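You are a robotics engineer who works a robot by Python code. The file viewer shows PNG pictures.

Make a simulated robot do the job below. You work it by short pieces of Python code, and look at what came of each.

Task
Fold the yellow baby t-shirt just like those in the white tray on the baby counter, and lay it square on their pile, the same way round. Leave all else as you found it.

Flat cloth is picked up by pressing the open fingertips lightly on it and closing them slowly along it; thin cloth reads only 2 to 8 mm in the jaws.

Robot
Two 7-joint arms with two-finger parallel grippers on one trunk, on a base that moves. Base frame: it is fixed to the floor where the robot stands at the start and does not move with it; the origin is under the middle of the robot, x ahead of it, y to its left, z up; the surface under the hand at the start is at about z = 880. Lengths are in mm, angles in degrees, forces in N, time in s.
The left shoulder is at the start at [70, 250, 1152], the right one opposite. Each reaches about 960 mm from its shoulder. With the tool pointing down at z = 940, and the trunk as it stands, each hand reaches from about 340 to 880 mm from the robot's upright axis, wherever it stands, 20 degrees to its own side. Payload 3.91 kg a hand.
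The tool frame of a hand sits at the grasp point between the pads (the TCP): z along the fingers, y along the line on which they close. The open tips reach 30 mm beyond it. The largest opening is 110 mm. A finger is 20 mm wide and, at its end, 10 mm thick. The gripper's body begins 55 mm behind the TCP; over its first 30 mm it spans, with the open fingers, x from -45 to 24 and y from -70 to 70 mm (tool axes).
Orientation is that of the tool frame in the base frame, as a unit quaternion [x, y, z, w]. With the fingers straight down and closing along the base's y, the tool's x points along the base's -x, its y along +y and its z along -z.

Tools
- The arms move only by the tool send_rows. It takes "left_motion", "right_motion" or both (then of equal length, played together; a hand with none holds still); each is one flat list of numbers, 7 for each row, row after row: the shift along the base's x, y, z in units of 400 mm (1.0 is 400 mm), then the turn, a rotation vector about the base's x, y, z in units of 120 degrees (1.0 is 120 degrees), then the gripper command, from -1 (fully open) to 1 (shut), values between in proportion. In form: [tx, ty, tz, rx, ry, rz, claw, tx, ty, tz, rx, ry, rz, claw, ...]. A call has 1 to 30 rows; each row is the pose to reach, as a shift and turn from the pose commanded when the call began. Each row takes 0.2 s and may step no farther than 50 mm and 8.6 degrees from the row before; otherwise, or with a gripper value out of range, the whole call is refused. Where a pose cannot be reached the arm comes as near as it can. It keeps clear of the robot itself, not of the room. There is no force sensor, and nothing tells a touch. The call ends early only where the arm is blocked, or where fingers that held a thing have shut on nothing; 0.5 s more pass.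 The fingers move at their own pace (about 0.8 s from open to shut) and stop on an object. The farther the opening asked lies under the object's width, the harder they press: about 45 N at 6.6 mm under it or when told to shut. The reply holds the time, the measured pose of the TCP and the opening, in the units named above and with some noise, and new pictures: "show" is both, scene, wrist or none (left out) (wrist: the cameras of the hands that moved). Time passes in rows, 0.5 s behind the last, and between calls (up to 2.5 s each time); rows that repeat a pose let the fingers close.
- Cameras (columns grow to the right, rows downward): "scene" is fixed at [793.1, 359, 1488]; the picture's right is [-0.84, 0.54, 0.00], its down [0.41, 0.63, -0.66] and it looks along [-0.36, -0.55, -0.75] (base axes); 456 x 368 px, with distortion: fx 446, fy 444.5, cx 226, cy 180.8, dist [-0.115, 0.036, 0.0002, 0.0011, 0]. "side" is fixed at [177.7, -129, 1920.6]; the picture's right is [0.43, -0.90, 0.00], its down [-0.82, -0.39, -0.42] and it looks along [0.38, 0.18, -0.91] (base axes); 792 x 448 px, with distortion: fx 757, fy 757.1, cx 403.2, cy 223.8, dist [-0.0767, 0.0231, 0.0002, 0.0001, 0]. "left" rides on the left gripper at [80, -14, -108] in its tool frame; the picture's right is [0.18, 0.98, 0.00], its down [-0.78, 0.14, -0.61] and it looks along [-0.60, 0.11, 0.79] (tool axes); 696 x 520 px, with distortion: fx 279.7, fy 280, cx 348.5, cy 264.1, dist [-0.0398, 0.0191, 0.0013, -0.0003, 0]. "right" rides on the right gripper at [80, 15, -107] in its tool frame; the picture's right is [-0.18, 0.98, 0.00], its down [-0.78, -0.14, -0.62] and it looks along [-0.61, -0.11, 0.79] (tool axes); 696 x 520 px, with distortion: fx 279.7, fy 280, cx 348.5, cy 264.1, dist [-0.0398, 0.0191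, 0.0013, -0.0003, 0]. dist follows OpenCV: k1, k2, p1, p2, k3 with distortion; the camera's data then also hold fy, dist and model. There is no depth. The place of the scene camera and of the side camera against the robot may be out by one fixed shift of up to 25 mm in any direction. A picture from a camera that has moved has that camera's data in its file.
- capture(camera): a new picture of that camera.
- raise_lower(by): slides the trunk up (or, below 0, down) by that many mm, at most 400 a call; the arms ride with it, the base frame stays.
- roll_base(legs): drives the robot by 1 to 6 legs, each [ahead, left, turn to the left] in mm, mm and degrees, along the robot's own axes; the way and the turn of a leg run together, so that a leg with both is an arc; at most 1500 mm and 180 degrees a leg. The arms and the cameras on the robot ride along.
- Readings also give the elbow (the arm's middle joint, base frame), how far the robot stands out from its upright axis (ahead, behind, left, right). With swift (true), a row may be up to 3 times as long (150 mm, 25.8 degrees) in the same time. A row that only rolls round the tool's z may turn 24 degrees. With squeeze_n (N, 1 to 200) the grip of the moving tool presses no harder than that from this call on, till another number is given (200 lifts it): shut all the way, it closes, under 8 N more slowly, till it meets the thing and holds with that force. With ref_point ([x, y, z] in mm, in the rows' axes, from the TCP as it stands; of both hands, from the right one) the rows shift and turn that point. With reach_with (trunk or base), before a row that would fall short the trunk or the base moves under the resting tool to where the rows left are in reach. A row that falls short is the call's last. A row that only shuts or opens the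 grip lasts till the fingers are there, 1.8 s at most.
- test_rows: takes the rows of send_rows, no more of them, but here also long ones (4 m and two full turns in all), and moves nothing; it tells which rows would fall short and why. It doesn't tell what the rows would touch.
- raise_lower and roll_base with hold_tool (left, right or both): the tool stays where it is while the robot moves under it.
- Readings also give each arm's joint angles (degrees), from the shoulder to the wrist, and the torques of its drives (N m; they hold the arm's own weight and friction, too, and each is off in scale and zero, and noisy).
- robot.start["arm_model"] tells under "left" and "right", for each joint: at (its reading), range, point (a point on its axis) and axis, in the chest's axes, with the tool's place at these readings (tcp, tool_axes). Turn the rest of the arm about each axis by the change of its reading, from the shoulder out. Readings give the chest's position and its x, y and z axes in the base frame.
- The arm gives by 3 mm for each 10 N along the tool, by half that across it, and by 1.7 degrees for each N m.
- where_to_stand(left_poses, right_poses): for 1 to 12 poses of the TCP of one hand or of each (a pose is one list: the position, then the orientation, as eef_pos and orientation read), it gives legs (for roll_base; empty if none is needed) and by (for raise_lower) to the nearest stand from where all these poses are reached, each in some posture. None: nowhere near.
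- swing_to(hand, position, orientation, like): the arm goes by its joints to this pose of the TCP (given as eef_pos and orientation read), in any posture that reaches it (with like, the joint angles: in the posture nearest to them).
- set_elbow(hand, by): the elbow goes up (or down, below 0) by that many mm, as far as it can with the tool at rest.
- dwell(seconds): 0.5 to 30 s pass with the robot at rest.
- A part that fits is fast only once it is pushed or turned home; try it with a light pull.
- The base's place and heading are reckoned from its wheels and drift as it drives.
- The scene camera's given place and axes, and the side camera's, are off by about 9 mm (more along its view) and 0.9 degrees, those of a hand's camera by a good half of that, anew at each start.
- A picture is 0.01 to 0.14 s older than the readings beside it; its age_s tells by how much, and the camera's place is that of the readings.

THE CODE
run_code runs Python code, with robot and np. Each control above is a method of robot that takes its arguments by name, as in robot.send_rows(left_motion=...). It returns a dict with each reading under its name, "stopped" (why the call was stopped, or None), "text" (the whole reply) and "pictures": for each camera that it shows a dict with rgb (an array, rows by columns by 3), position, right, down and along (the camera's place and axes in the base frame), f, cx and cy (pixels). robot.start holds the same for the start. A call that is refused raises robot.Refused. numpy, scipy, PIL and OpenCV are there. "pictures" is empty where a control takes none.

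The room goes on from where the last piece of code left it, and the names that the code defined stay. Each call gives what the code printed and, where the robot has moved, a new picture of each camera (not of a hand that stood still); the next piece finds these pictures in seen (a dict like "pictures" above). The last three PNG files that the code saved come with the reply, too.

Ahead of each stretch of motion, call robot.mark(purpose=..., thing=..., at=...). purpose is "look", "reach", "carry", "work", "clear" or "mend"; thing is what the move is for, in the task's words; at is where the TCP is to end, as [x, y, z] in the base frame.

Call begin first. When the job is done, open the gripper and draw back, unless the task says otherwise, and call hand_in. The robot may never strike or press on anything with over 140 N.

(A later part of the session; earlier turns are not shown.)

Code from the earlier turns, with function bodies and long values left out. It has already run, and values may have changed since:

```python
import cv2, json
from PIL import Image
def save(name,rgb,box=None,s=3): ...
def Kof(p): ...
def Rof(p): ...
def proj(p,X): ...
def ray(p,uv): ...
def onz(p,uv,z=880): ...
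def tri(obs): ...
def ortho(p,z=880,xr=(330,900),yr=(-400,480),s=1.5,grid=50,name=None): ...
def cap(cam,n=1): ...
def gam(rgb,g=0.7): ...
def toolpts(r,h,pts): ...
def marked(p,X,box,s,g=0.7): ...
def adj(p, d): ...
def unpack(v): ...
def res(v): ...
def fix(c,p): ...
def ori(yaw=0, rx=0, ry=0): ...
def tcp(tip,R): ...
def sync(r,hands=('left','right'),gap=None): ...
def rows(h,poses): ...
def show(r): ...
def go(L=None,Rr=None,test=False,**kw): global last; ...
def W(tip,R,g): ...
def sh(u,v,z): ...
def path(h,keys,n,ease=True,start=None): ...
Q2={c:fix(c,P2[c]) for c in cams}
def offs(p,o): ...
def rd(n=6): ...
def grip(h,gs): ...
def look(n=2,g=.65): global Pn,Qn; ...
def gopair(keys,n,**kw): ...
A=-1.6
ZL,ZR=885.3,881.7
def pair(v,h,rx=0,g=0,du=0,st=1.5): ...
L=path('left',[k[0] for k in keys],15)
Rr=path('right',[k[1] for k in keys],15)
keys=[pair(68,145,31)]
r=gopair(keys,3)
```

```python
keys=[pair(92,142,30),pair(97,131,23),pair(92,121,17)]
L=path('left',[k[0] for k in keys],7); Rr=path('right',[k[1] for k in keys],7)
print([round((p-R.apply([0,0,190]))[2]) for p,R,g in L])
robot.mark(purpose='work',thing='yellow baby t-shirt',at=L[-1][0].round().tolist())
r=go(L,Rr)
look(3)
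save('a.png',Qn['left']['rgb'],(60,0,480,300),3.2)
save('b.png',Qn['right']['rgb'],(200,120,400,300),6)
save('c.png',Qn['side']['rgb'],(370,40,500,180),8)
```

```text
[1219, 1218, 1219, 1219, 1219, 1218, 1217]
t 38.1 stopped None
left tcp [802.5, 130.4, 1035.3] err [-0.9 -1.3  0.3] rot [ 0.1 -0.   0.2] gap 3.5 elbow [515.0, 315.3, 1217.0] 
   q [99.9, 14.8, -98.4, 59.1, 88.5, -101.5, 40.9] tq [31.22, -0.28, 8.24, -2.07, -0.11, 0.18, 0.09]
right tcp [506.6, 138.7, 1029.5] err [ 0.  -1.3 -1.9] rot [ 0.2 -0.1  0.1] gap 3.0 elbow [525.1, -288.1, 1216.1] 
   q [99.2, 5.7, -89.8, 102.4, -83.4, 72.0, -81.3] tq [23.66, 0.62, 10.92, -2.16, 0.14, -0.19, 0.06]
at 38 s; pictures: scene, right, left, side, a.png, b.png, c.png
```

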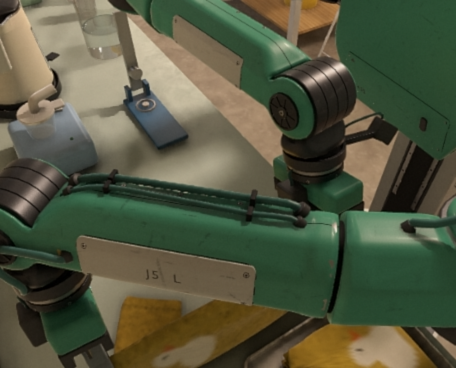

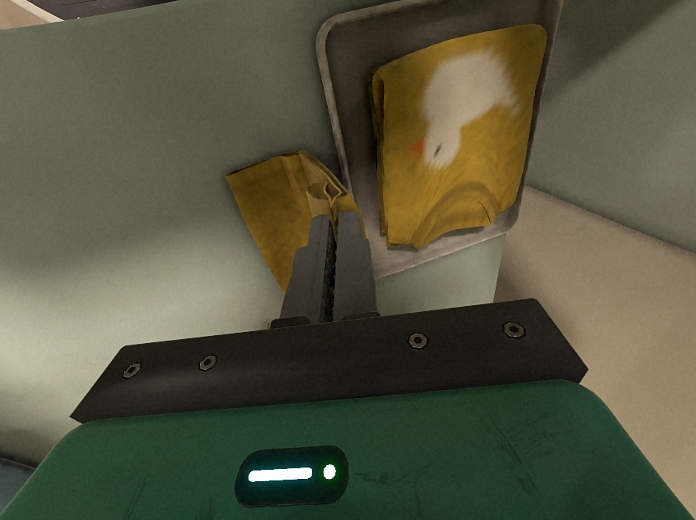

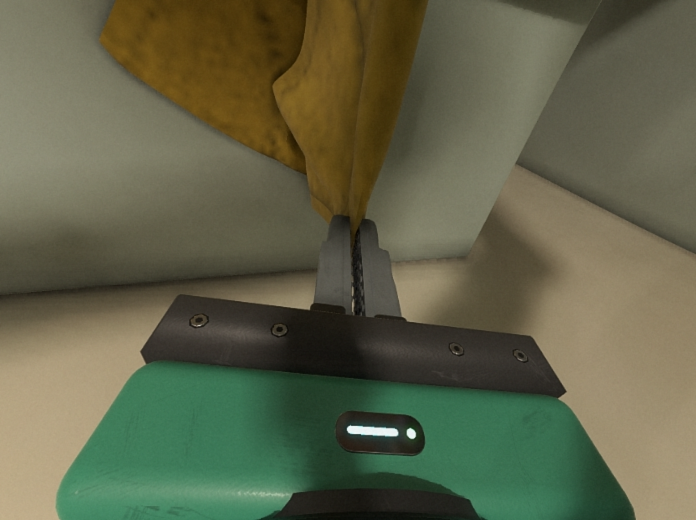

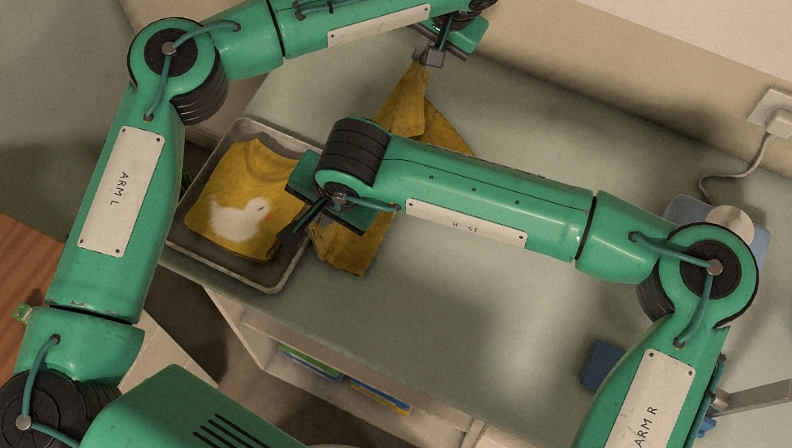

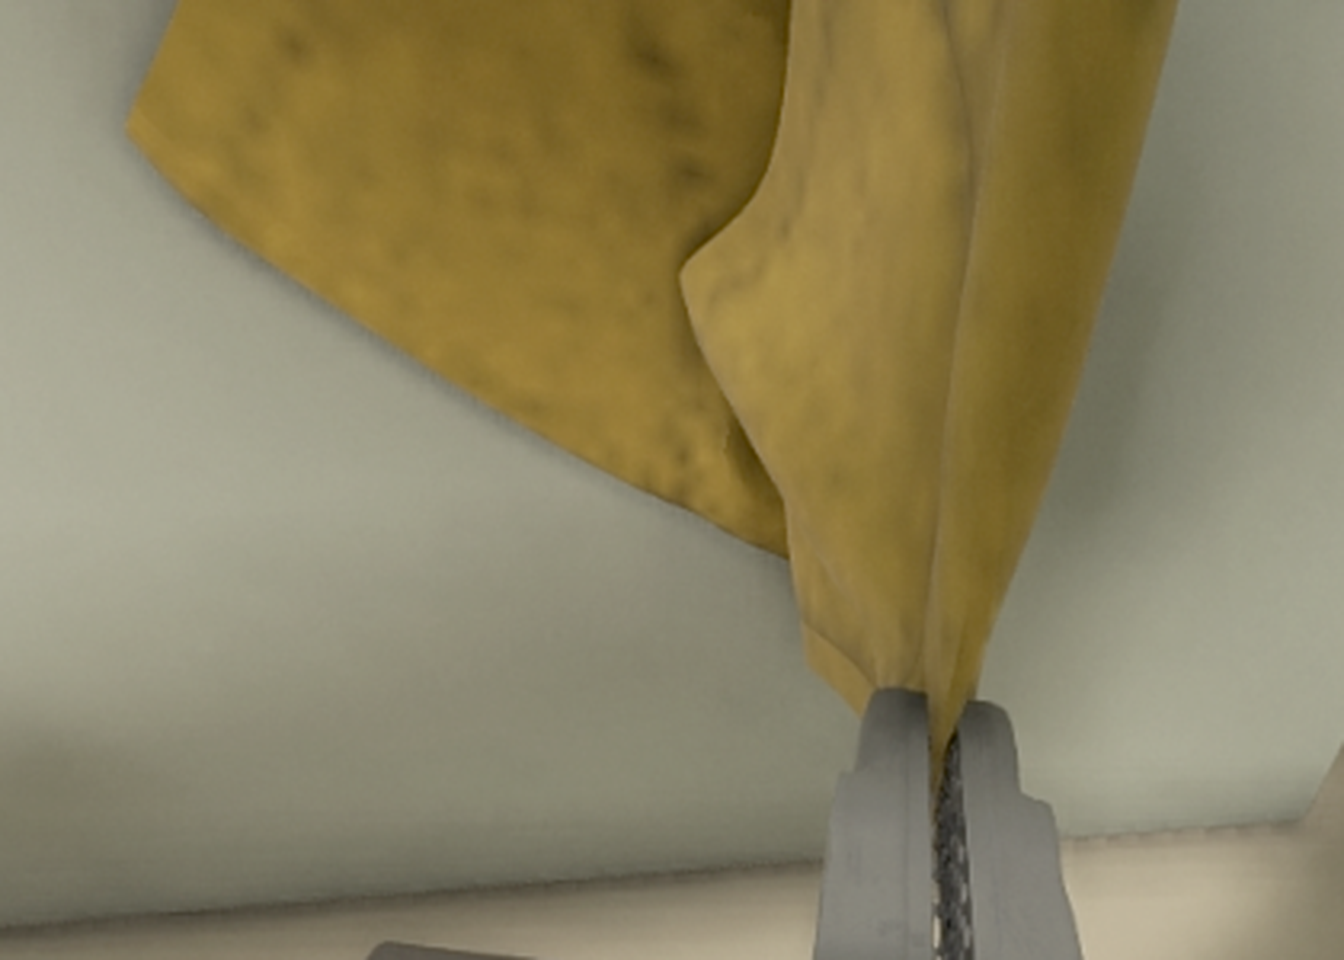

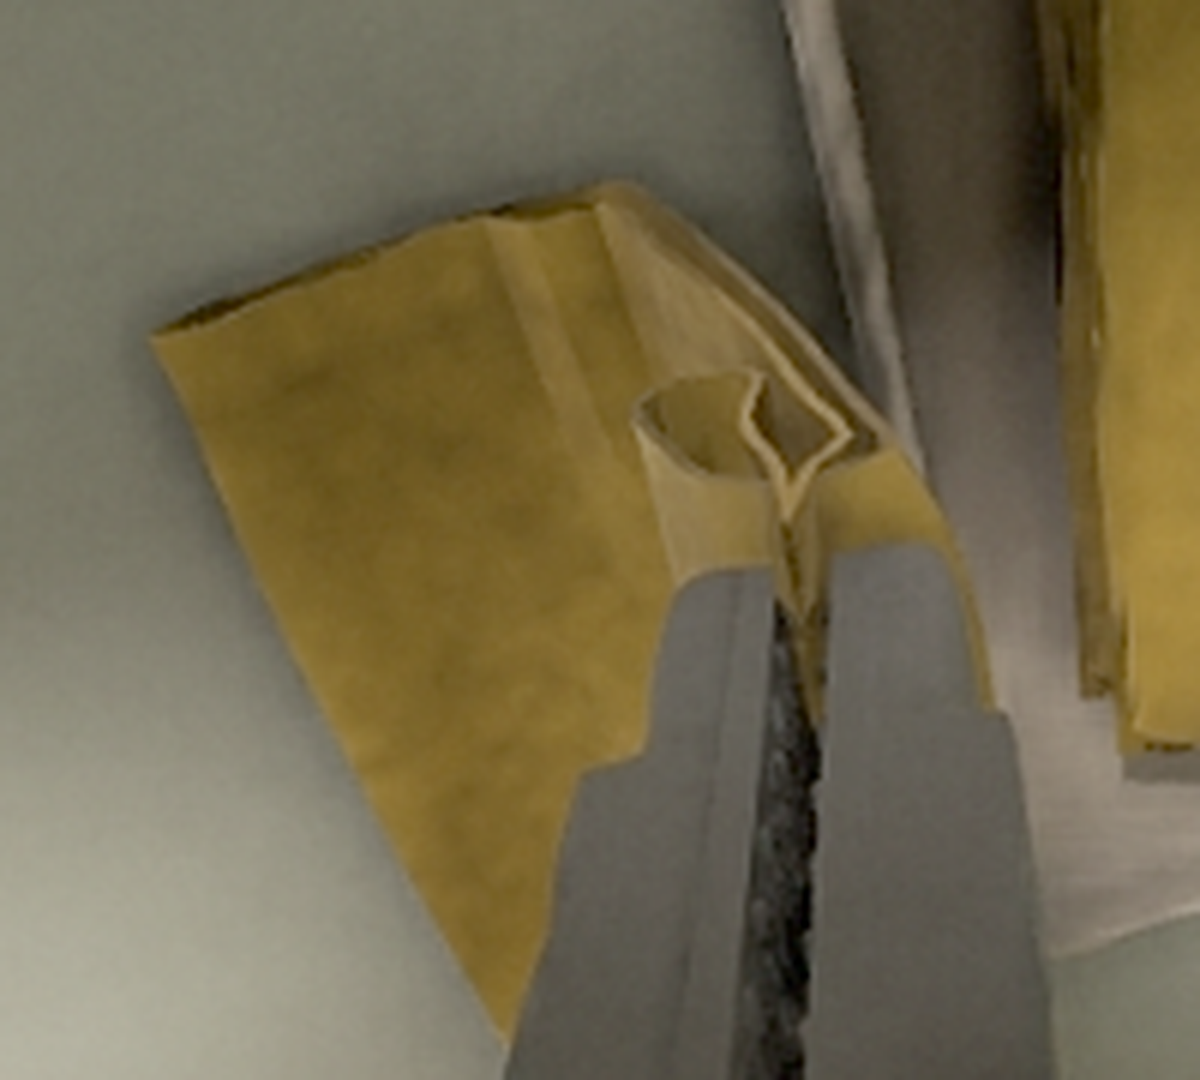

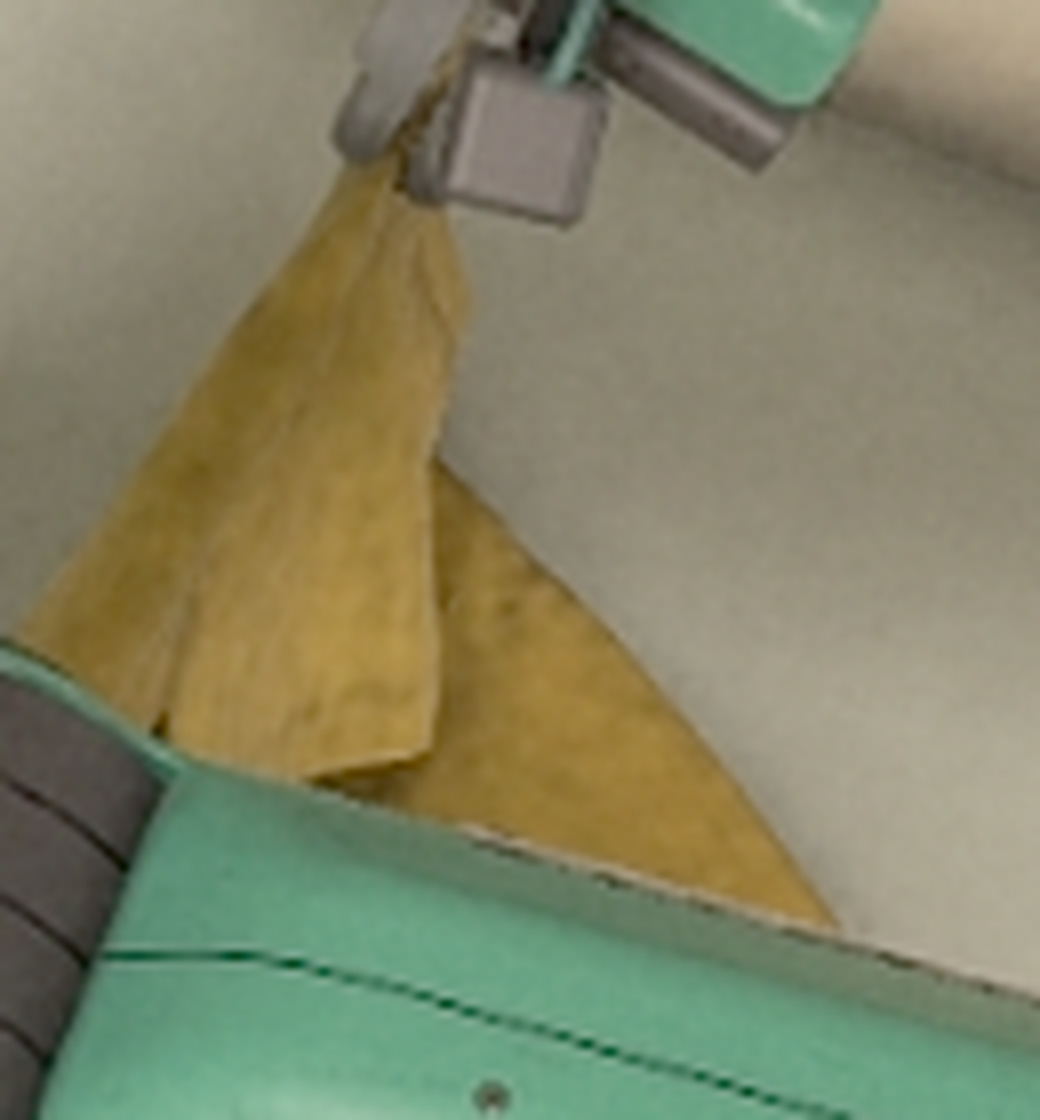

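```python
print('R tip',tri([(Qn['left'],(60+680/3.2-.5,275/3.2-.5)),(Qn['side'],(370+430/8-.5,40+750/8-.5))]))
print('L tip',onz(Qn['left'],[(60+126/3.2-.5,128/3.2-.5)],881),onz(Qn['scene'],[(124,297)],881))
print('flap corner',onz(Qn['right'],[(200+150/6-.5,120+337/6-.5),(200+485/6,120+215/6),(200+620/6,120+184/6)],881))
keys=[pair(72,116,16),pair(50,104,15)]
robot.mark(purpose='work',thing='yellow baby t-shirt',at=keys[-1][0][0].round().tolist())
r=gopair(keys,6)
look(3)
save('a.png',Qn['left']['rgb'],(60,0,480,300),3.2)
save('c.png',Qn['side']['rgb'],(370,40,500,180),8)
```

```text
R tip (array([748.4, 105.5, 889.9]), [0.6, 0.6])
L tip [[736.9   3.9 881. ]] [[741.4   2.4 881. ]]
flap corner [[493.9  84.8 881. ]
 [491.8 134.1 881. ]
 [493.1 153.7 881. ]]
t 39.8 stopped None
left tcp [801.2, 89.0, 1017.8] err [-1.1 -1.8 -0.5] rot [ 0.3 -0.1  0.1] gap 3.5 elbow [520.9, 288.1, 1208.9] 
   q [98.7, 10.9, -98.6, 57.0, 89.8, -99.4, 42.9] tq [31.13, 0.0, 8.22, -1.99, -0.05, 0.13, 0.13]
right tcp [505.1, 97.5, 1012.7] err [-0.3 -1.6 -2. ] rot [ 0.2 -0.1 -0. ] gap 3.0 elbow [521.9, -322.1, 1214.0] 
   q [99.2, 10.6, -91.9, 107.4, -83.7, 72.0, -81.4] tq [23.54, -0.7, 10.46, -2.33, 0.11, -0.04, 0.07]
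at 40 s; pictures: scene, right, left, side, a.png, c.png
```

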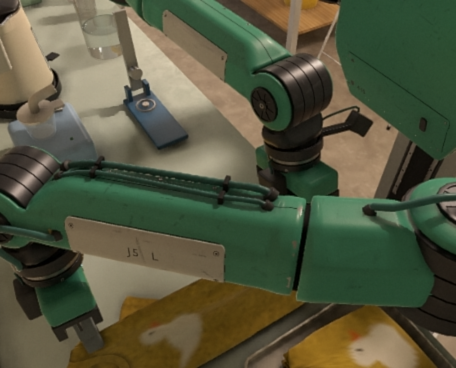

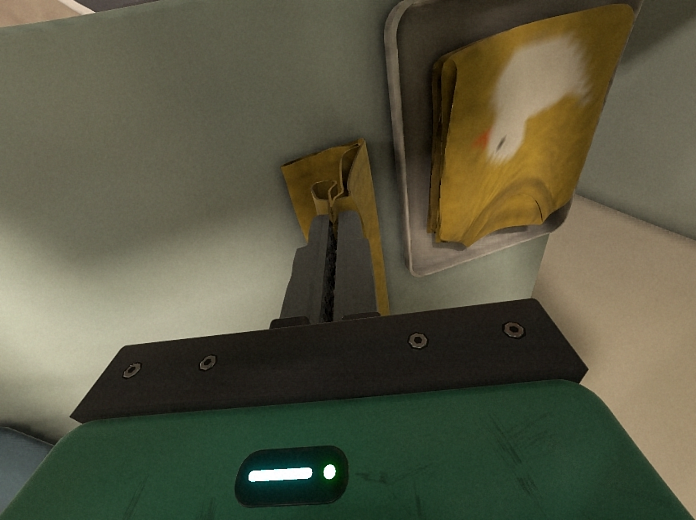

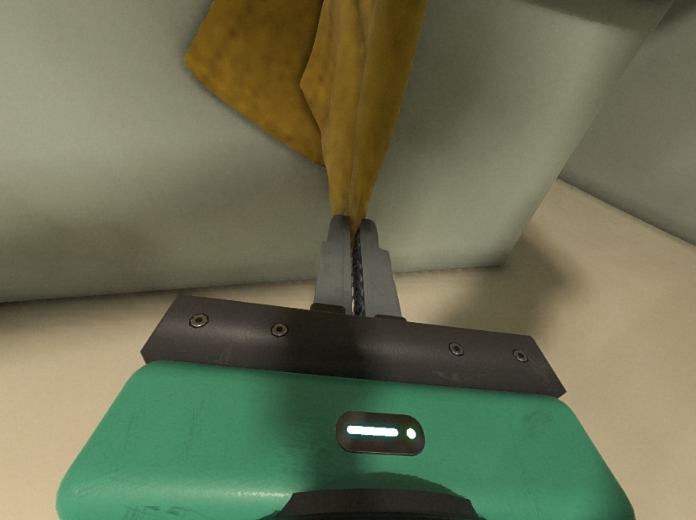

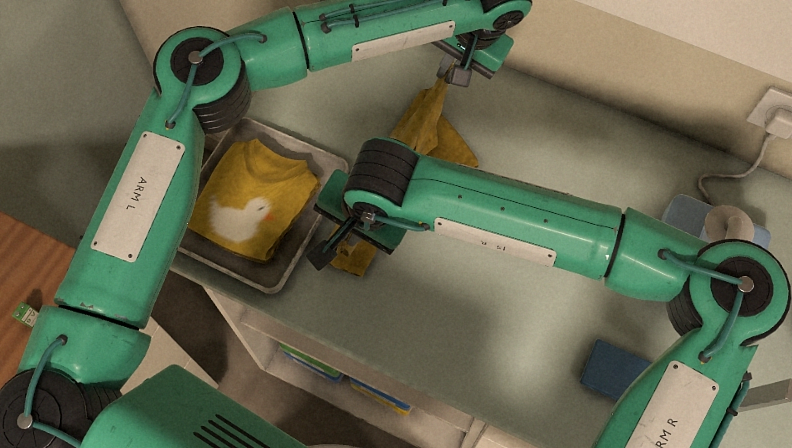

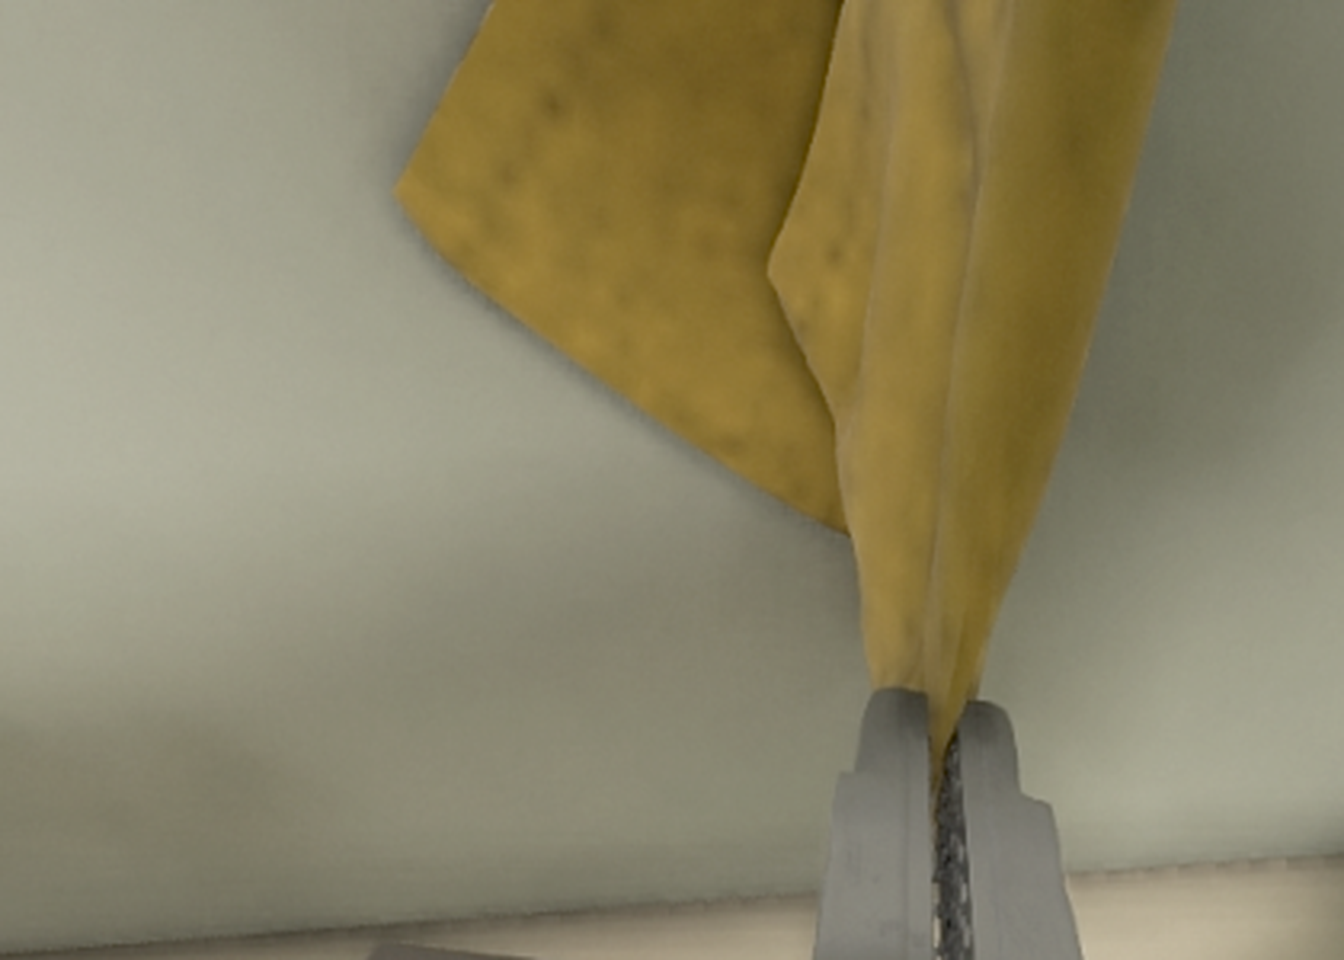

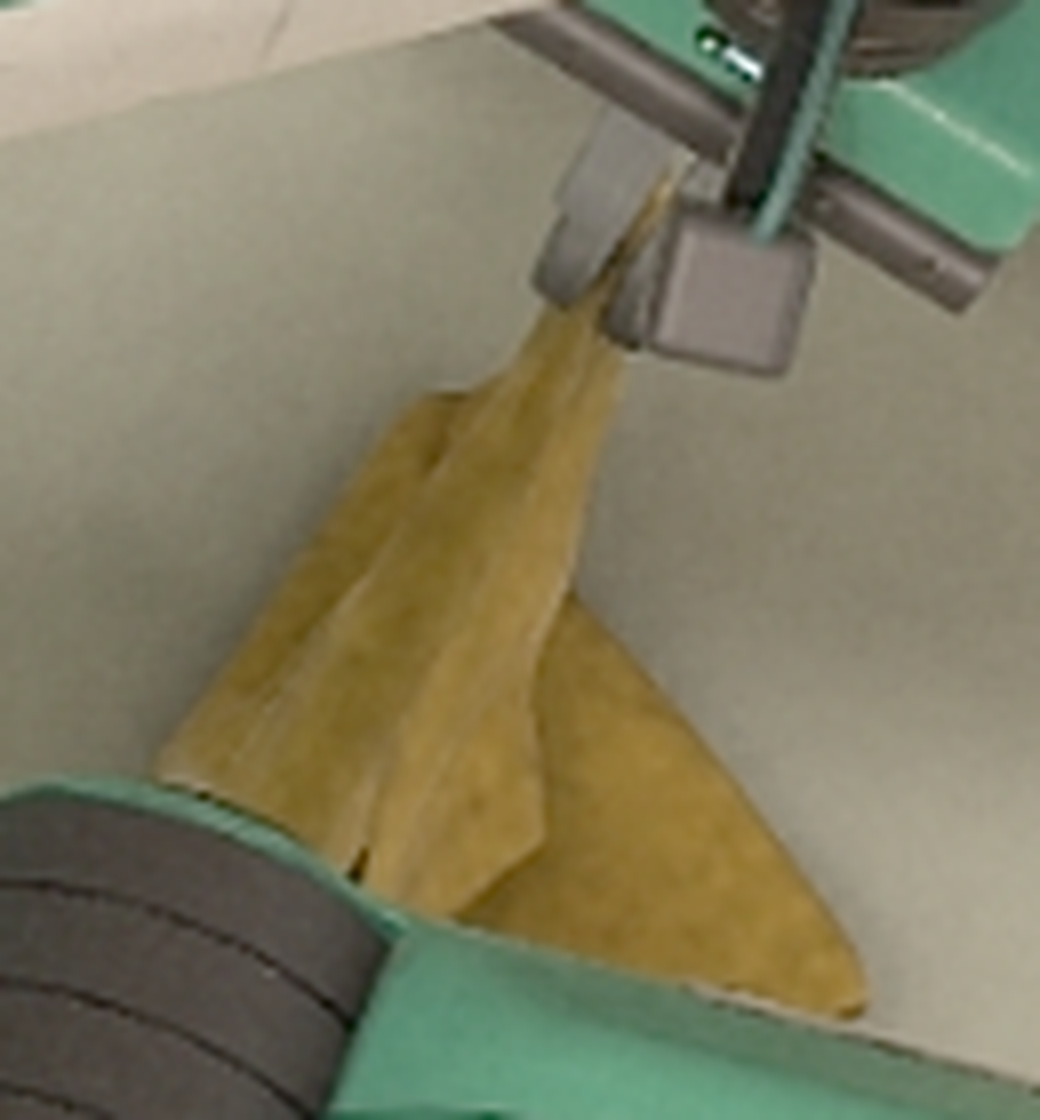

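```python
print('R tip',tri([(Qn['left'],(60+768/3.2-.5,272/3.2-.5)),(Qn['side'],(370+545/8-.5,40+838/8-.5))]))
import time
def sim(rowsvh,start,mu=.5,lb=20.,curl=1.0,N=13,Ls=119.,tilt=17,T0=1.0,damp=3.):
    ds=Ls/(N-1); s=np.arange(N)*ds; w=np.interp(s,[0,40,80,Ls],[1.3,1,.8,.12]); m=w*ds; g=9810.
    EI=g*lb**3*w[:-1]; k0=np.where(s[:-1]>65,-np.radians(60)/55*curl,0)*ds; k0[0]=0
    dt=1.5e-4; ks=.25*m.min()/dt**2
    x=np.c_[np.full(N,start[0]),start[1]-s*min(1,(start[1]-4)/Ls)].astype(float); v=np.zeros_like(x)
    h=np.array(start,float); hv=np.zeros(2); pts=np.array([start]+list(rowsvh),float); ts=np.arange(len(pts))*.2; out=[]
    n=int((T0+ts[-1]+.6)/dt); om=13.
    for i in range(n):
        t=i*dt-T0; c=np.array([np.interp(t,ts,pts[:,0]),np.interp(t,ts,pts[:,1])])
        hv+=dt*(om*om*(c-h)-2*om*hv); h+=dt*hv; x[0]=h; v[0]=hv
        d=np.diff(x,axis=0); l=np.hypot(d[:,0],d[:,1]); e=d/l[:,None]; nn=np.c_[-e[:,1],e[:,0]]
        th=np.unwrap(np.r_[np.radians(tilt),np.arctan2(e[:,0],-e[:,1])]); M=EI*(np.diff(th)-k0)/ds
        tq=-M+np.r_[M[1:],0]; f=(-(ks*(l-ds)+.1*m.min()/dt*((v[1:]-v[:-1])*e).sum(1)))[:,None]*e+(tq/l)[:,None]*nn
        F=np.zeros_like(x); F[1:]+=f; F[:-1]-=f
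        a=F/m[:,None]; a[:,1]-=g; v+=dt*(a-(damp if t>0 else 12)*v)
        c_=(x[:,1]+dt*v[:,1]<4); j=np.where(c_,(4-x[:,1])/dt-v[:,1],0); v[:,1]+=j; v[:,0]-=np.sign(v[:,0])*np.minimum(abs(v[:,0]),mu*j)
        x+=dt*v
        if t>=0 and i%int(.1/dt)==0: out.append(x.copy())
    return out
plans={'slow':((92,122),[(80,119),(66,113),(50,104),(36,90),(20,74),(5,58),(-12,42),(-30,26),(-45,14),(-52,9)]),
'brisk':((108,132),[(62,116),(18,78),(-20,40),(-42,19),(-52,9)]),
'swift':((108,135),[(20,88),(-35,30),(-52,10)]),
'swift2':((108,135),[(-15,55),(-45,18),(-52,10)])}
im=np.full((4*230,3*440,3),255,np.uint8); t0=time.time()
for a,(k,(st,rw)) in enumerate(plans.items()):
    for b_,(mu,cu) in enumerate([(.3,1),(.6,1),(.6,1.5)]):
        o=sim(rw,st,mu=mu,curl=cu,T0=.5)
        for q,x in enumerate(o): cv2.polylines(im,[np.c_[b_*440+(130-x[:,0])*1.5,a*230+220-x[:,1]*1.5].astype(np.int32)],False,(255,0,0) if q==len(o)-1 else (0,0,150),1)
        cv2.putText(im,f'{k} mu{mu} c{cu} tip {o[-1][-1,0]:.0f}',(b_*440+200,a*230+30),0,.5,(0,0,0),1)
print(time.time()-t0); Image.fromarray(im).save('a.png')
```

```text
R tip (array([743.1,  78.1, 884.1]), [0.8, 0.8])
14.100433588027954
at 40 s; pictures: a.png
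```

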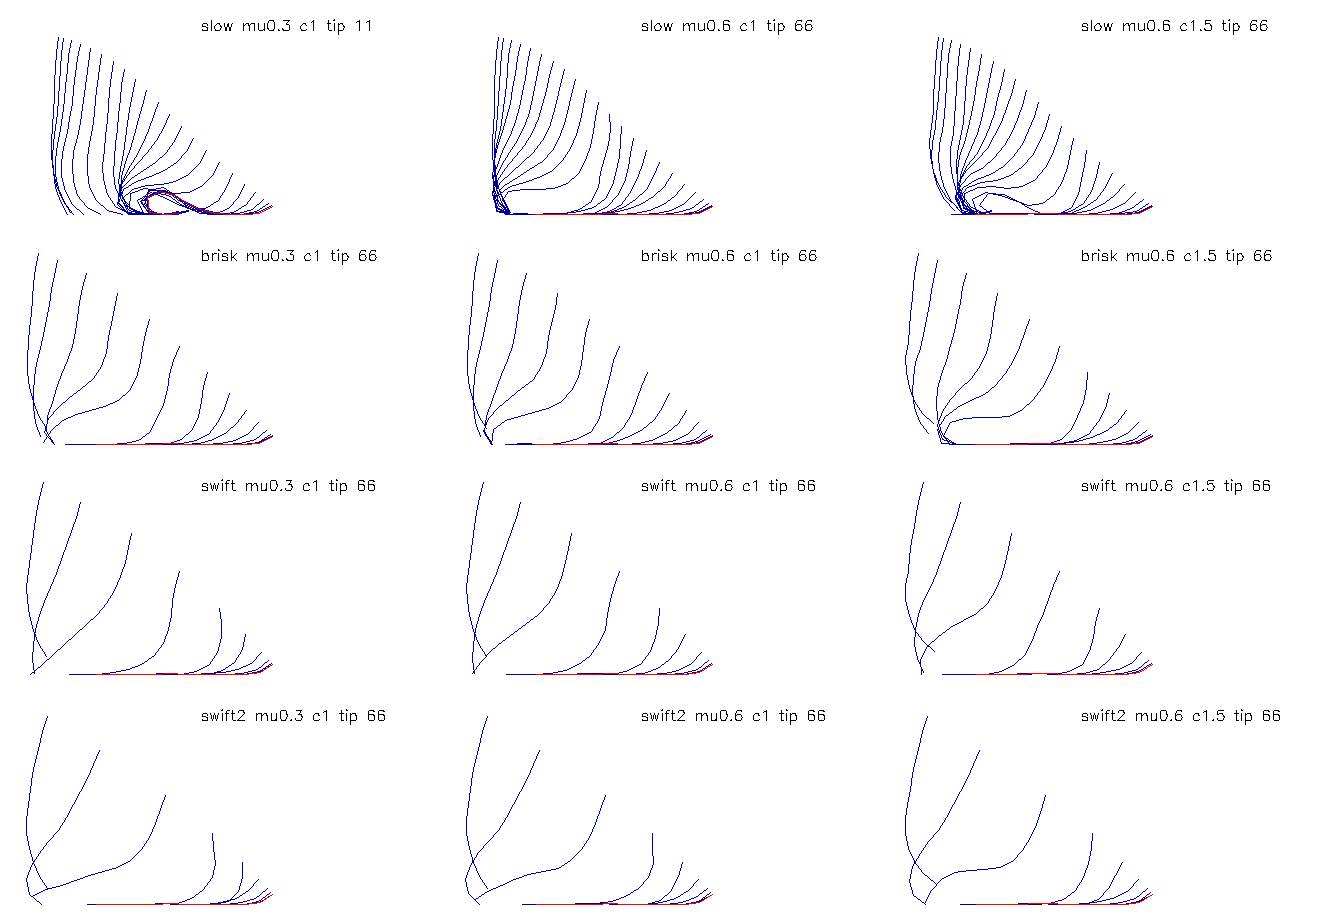

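```python
for z in (1200,1220,1240,1260): print(z,onz(Q2['side'],[(732.5,297.1)],z))
for z in (1080,1100,1120): print(z,onz(Q2['side'],[(560+478/5,250+385/5)],z))
keys=[pair(76,121,19),pair(100,134,24)]
L=path('left',[k[0] for k in keys],6); Rr=path('right',[k[1] for k in keys],6)
print([round((p-R.apply([0,0,190]))[2]) for p,R,g in L])
robot.mark(purpose='mend',thing='yellow baby t-shirt',at=L[-1][0].round().tolist())
r=go(L,Rr)
look(3)
save('a.png',Qn['left']['rgb'],(60,0,480,300),3.2)
save('c.png',Qn['side']['rgb'],(360,30,490,170),8)
```

```text
1200 [[ 536.9 -331.4 1200. ]]
1220 [[ 526.9 -325.9 1220. ]]
1240 [[ 516.8 -320.3 1240. ]]
1260 [[ 506.7 -314.8 1260. ]]
1080 [[ 522.7 -291.6 1080. ]]
1100 [[ 514.4 -287.8 1100. ]]
1120 [[ 506.1 -283.9 1120. ]]
[1205, 1209, 1213, 1217, 1219, 1220]
t 41.9 stopped None
left tcp [803.3, 134.4, 1046.1] err [-0.4 -1.9 -0.6] rot [0.  0.2 0. ] gap 3.5 elbow [517.1, 297.0, 1226.9] 
   q [101.5, 12.2, -101.3, 57.1, 86.4, -105.2, 39.8] tq [31.41, 0.07, 8.35, -2.59, -0.27, 0.14, 0.17]
right tcp [506.8, 143.9, 1040.3] err [ 0.  -0.7 -2.8] rot [ 0.2 -0.   0.2] gap 3.0 elbow [525.0, -304.2, 1207.2] 
   q [97.9, 8.0, -88.0, 104.4, -84.9, 67.0, -81.2] tq [22.91, 0.29, 10.78, -1.37, 0.04, -0.45, 0.14]
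at 42 s; pictures: scene, right, left, side, a.png, c.png
```

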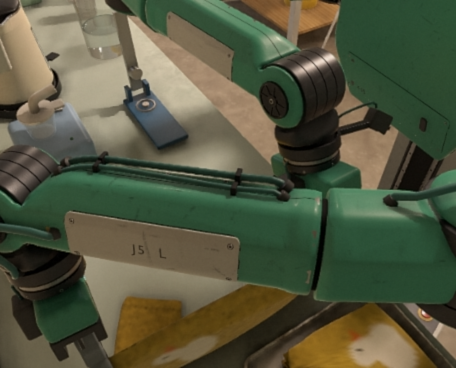

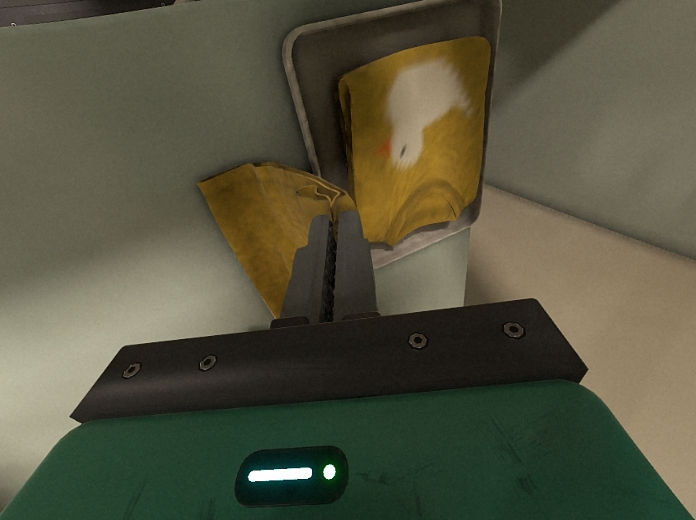

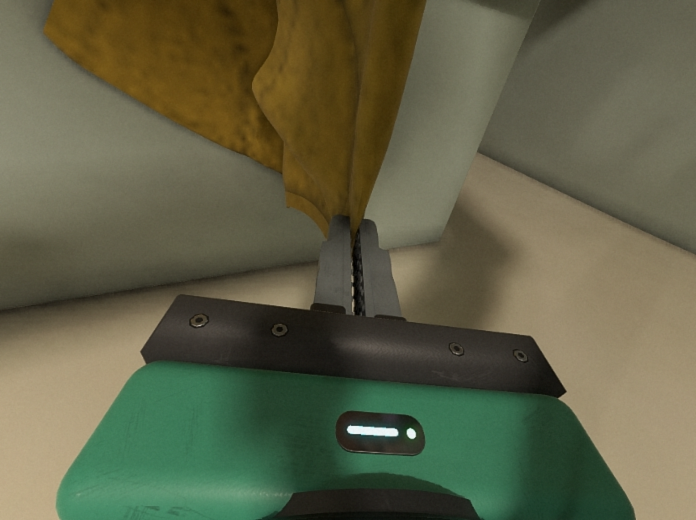

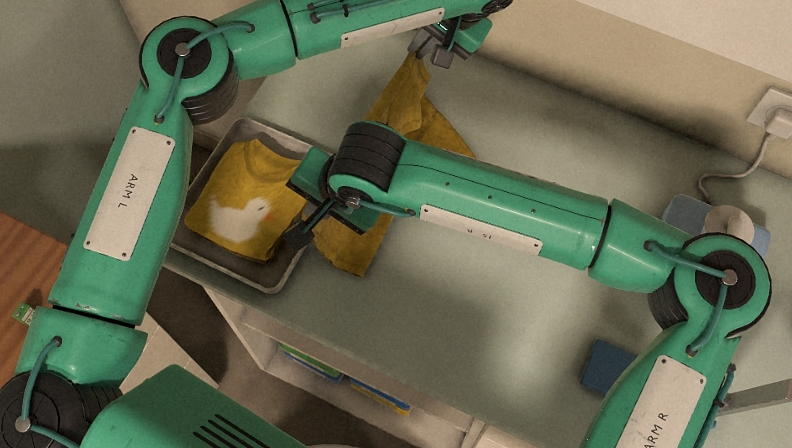

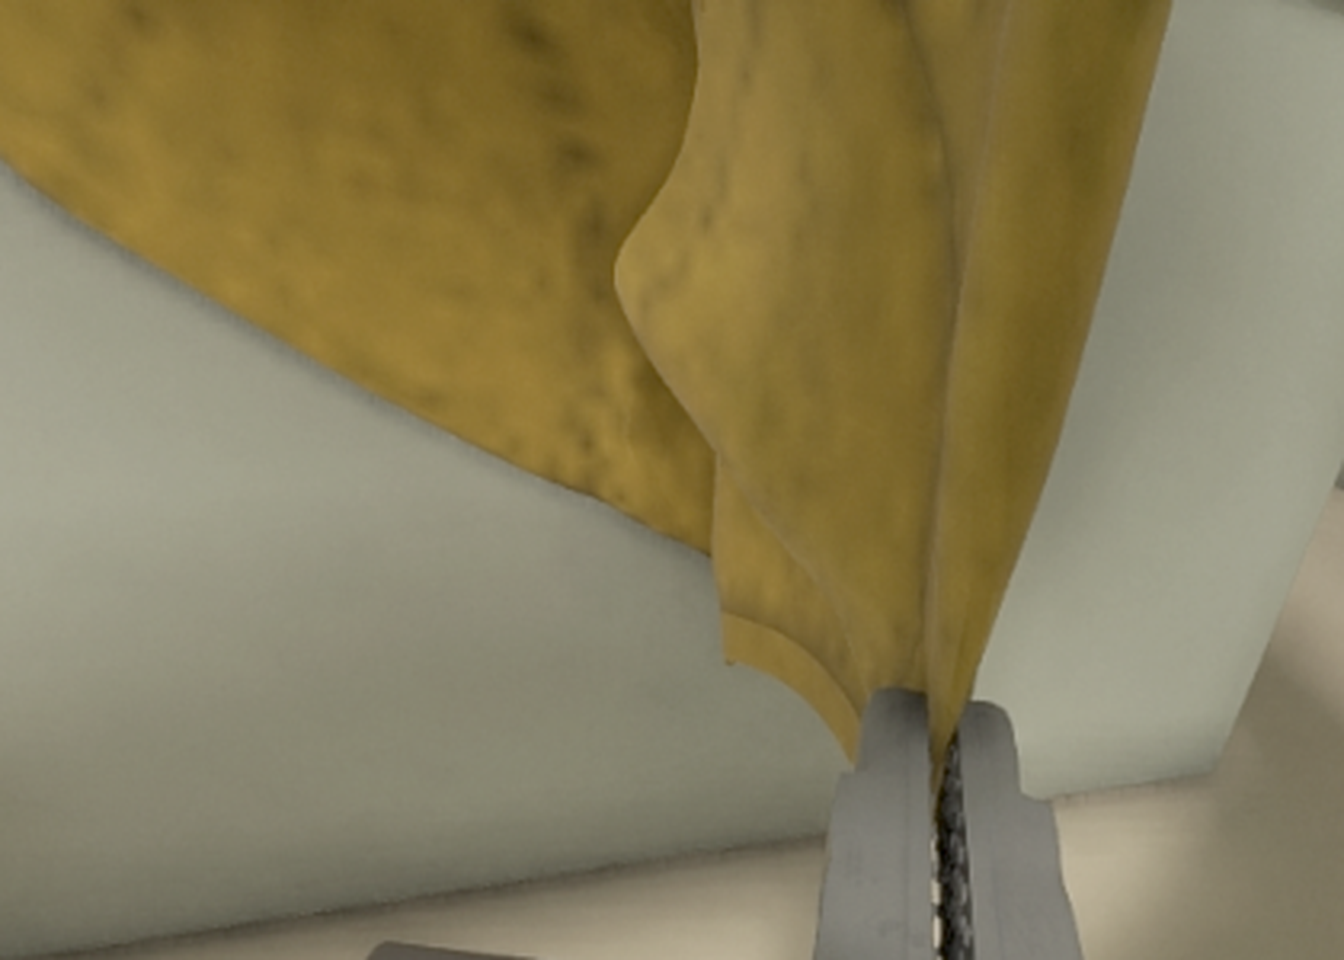

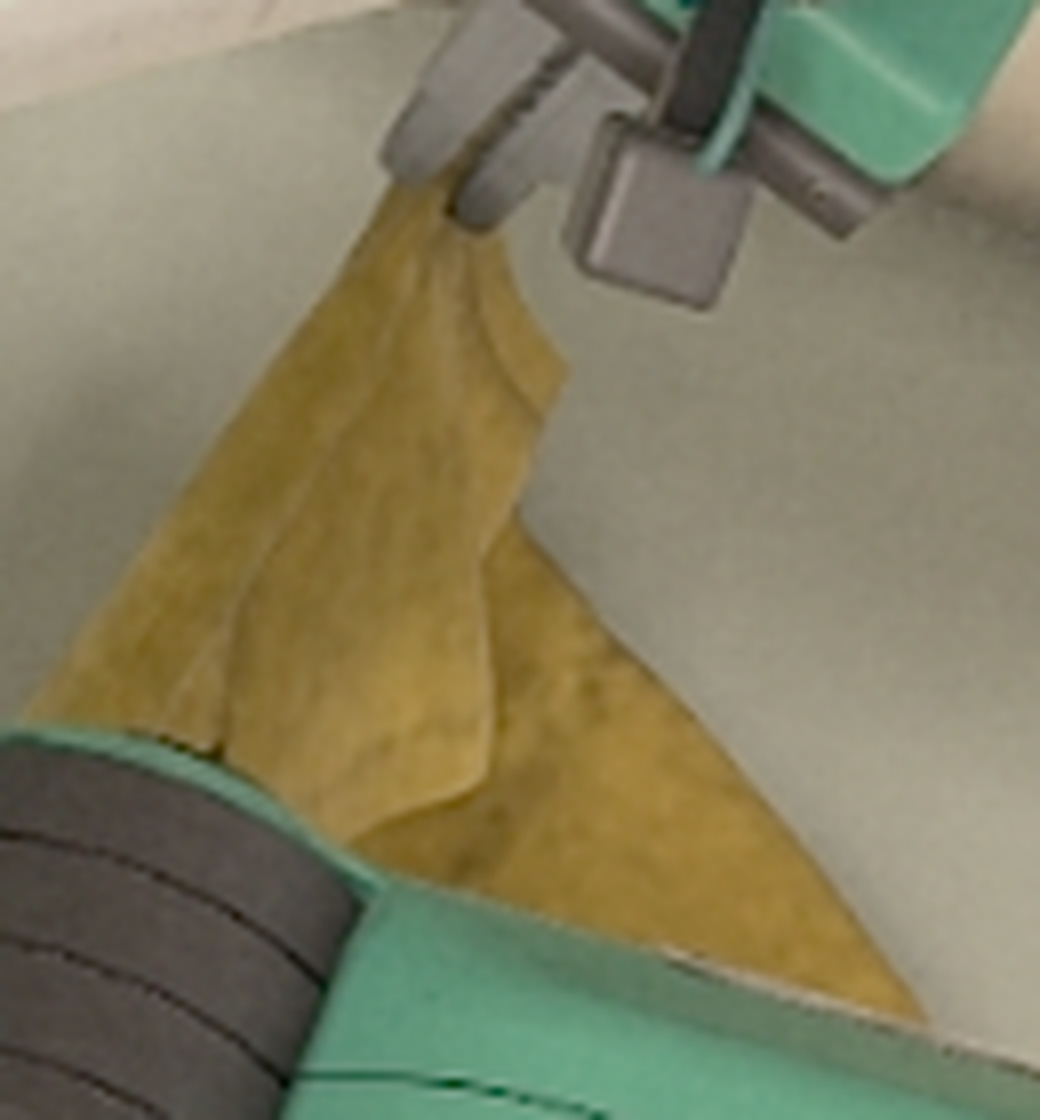

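```python
keys=[pair(34,112,20),pair(-18,56,15),pair(-41,23,13),pair(-50,12,12),pair(-52,9,12)]
L=[k[0] for k in keys]; Rr=[k[1] for k in keys]
go(L,Rr,test=True)
robot.mark(purpose='work',thing='yellow baby t-shirt',at=L[-1][0].round().tolist())
r=go(L,Rr,swift=True)
look(3)
save('a.png',Qn['left']['rgb'],(200,0,696,320),2.7)
save('b.png',Qn['right']['rgb'],(250,120,650,340),3.4)
Image.fromarray(np.hstack([ortho(Qn[c],885,(440,880),(-100,220),2) for c in ('side','scene')])).save('c.png')
```

```text
every row is in reach
t 44.5 stopped None
left tcp [799.0, -11.5, 923.4] err [-0.4 -1.8 -0.2] rot [ 0.4 -0.1 -0. ] gap 3.5 elbow [528.0, 203.8, 1149.9] 
   q [90.1, -1.1, -98.5, 46.4, 87.3, -92.8, 45.7] tq [31.13, 0.57, 6.59, -1.69, 0.02, 0.08, 0.03]
right tcp [502.3, -2.5, 918.0] err [-0.2 -1.1 -2. ] rot [ 0.3 -0.1  0.1] gap 3.0 elbow [505.0, -408.1, 1163.1] 
   q [92.1, 23.3, -99.6, 117.5, -93.6, 69.1, -83.8] tq [22.62, -0.74, 9.72, -0.85, 0.06, -0.13, 0.1]
at 45 s; pictures: scene, right, left, side, a.png, b.png, c.png
```

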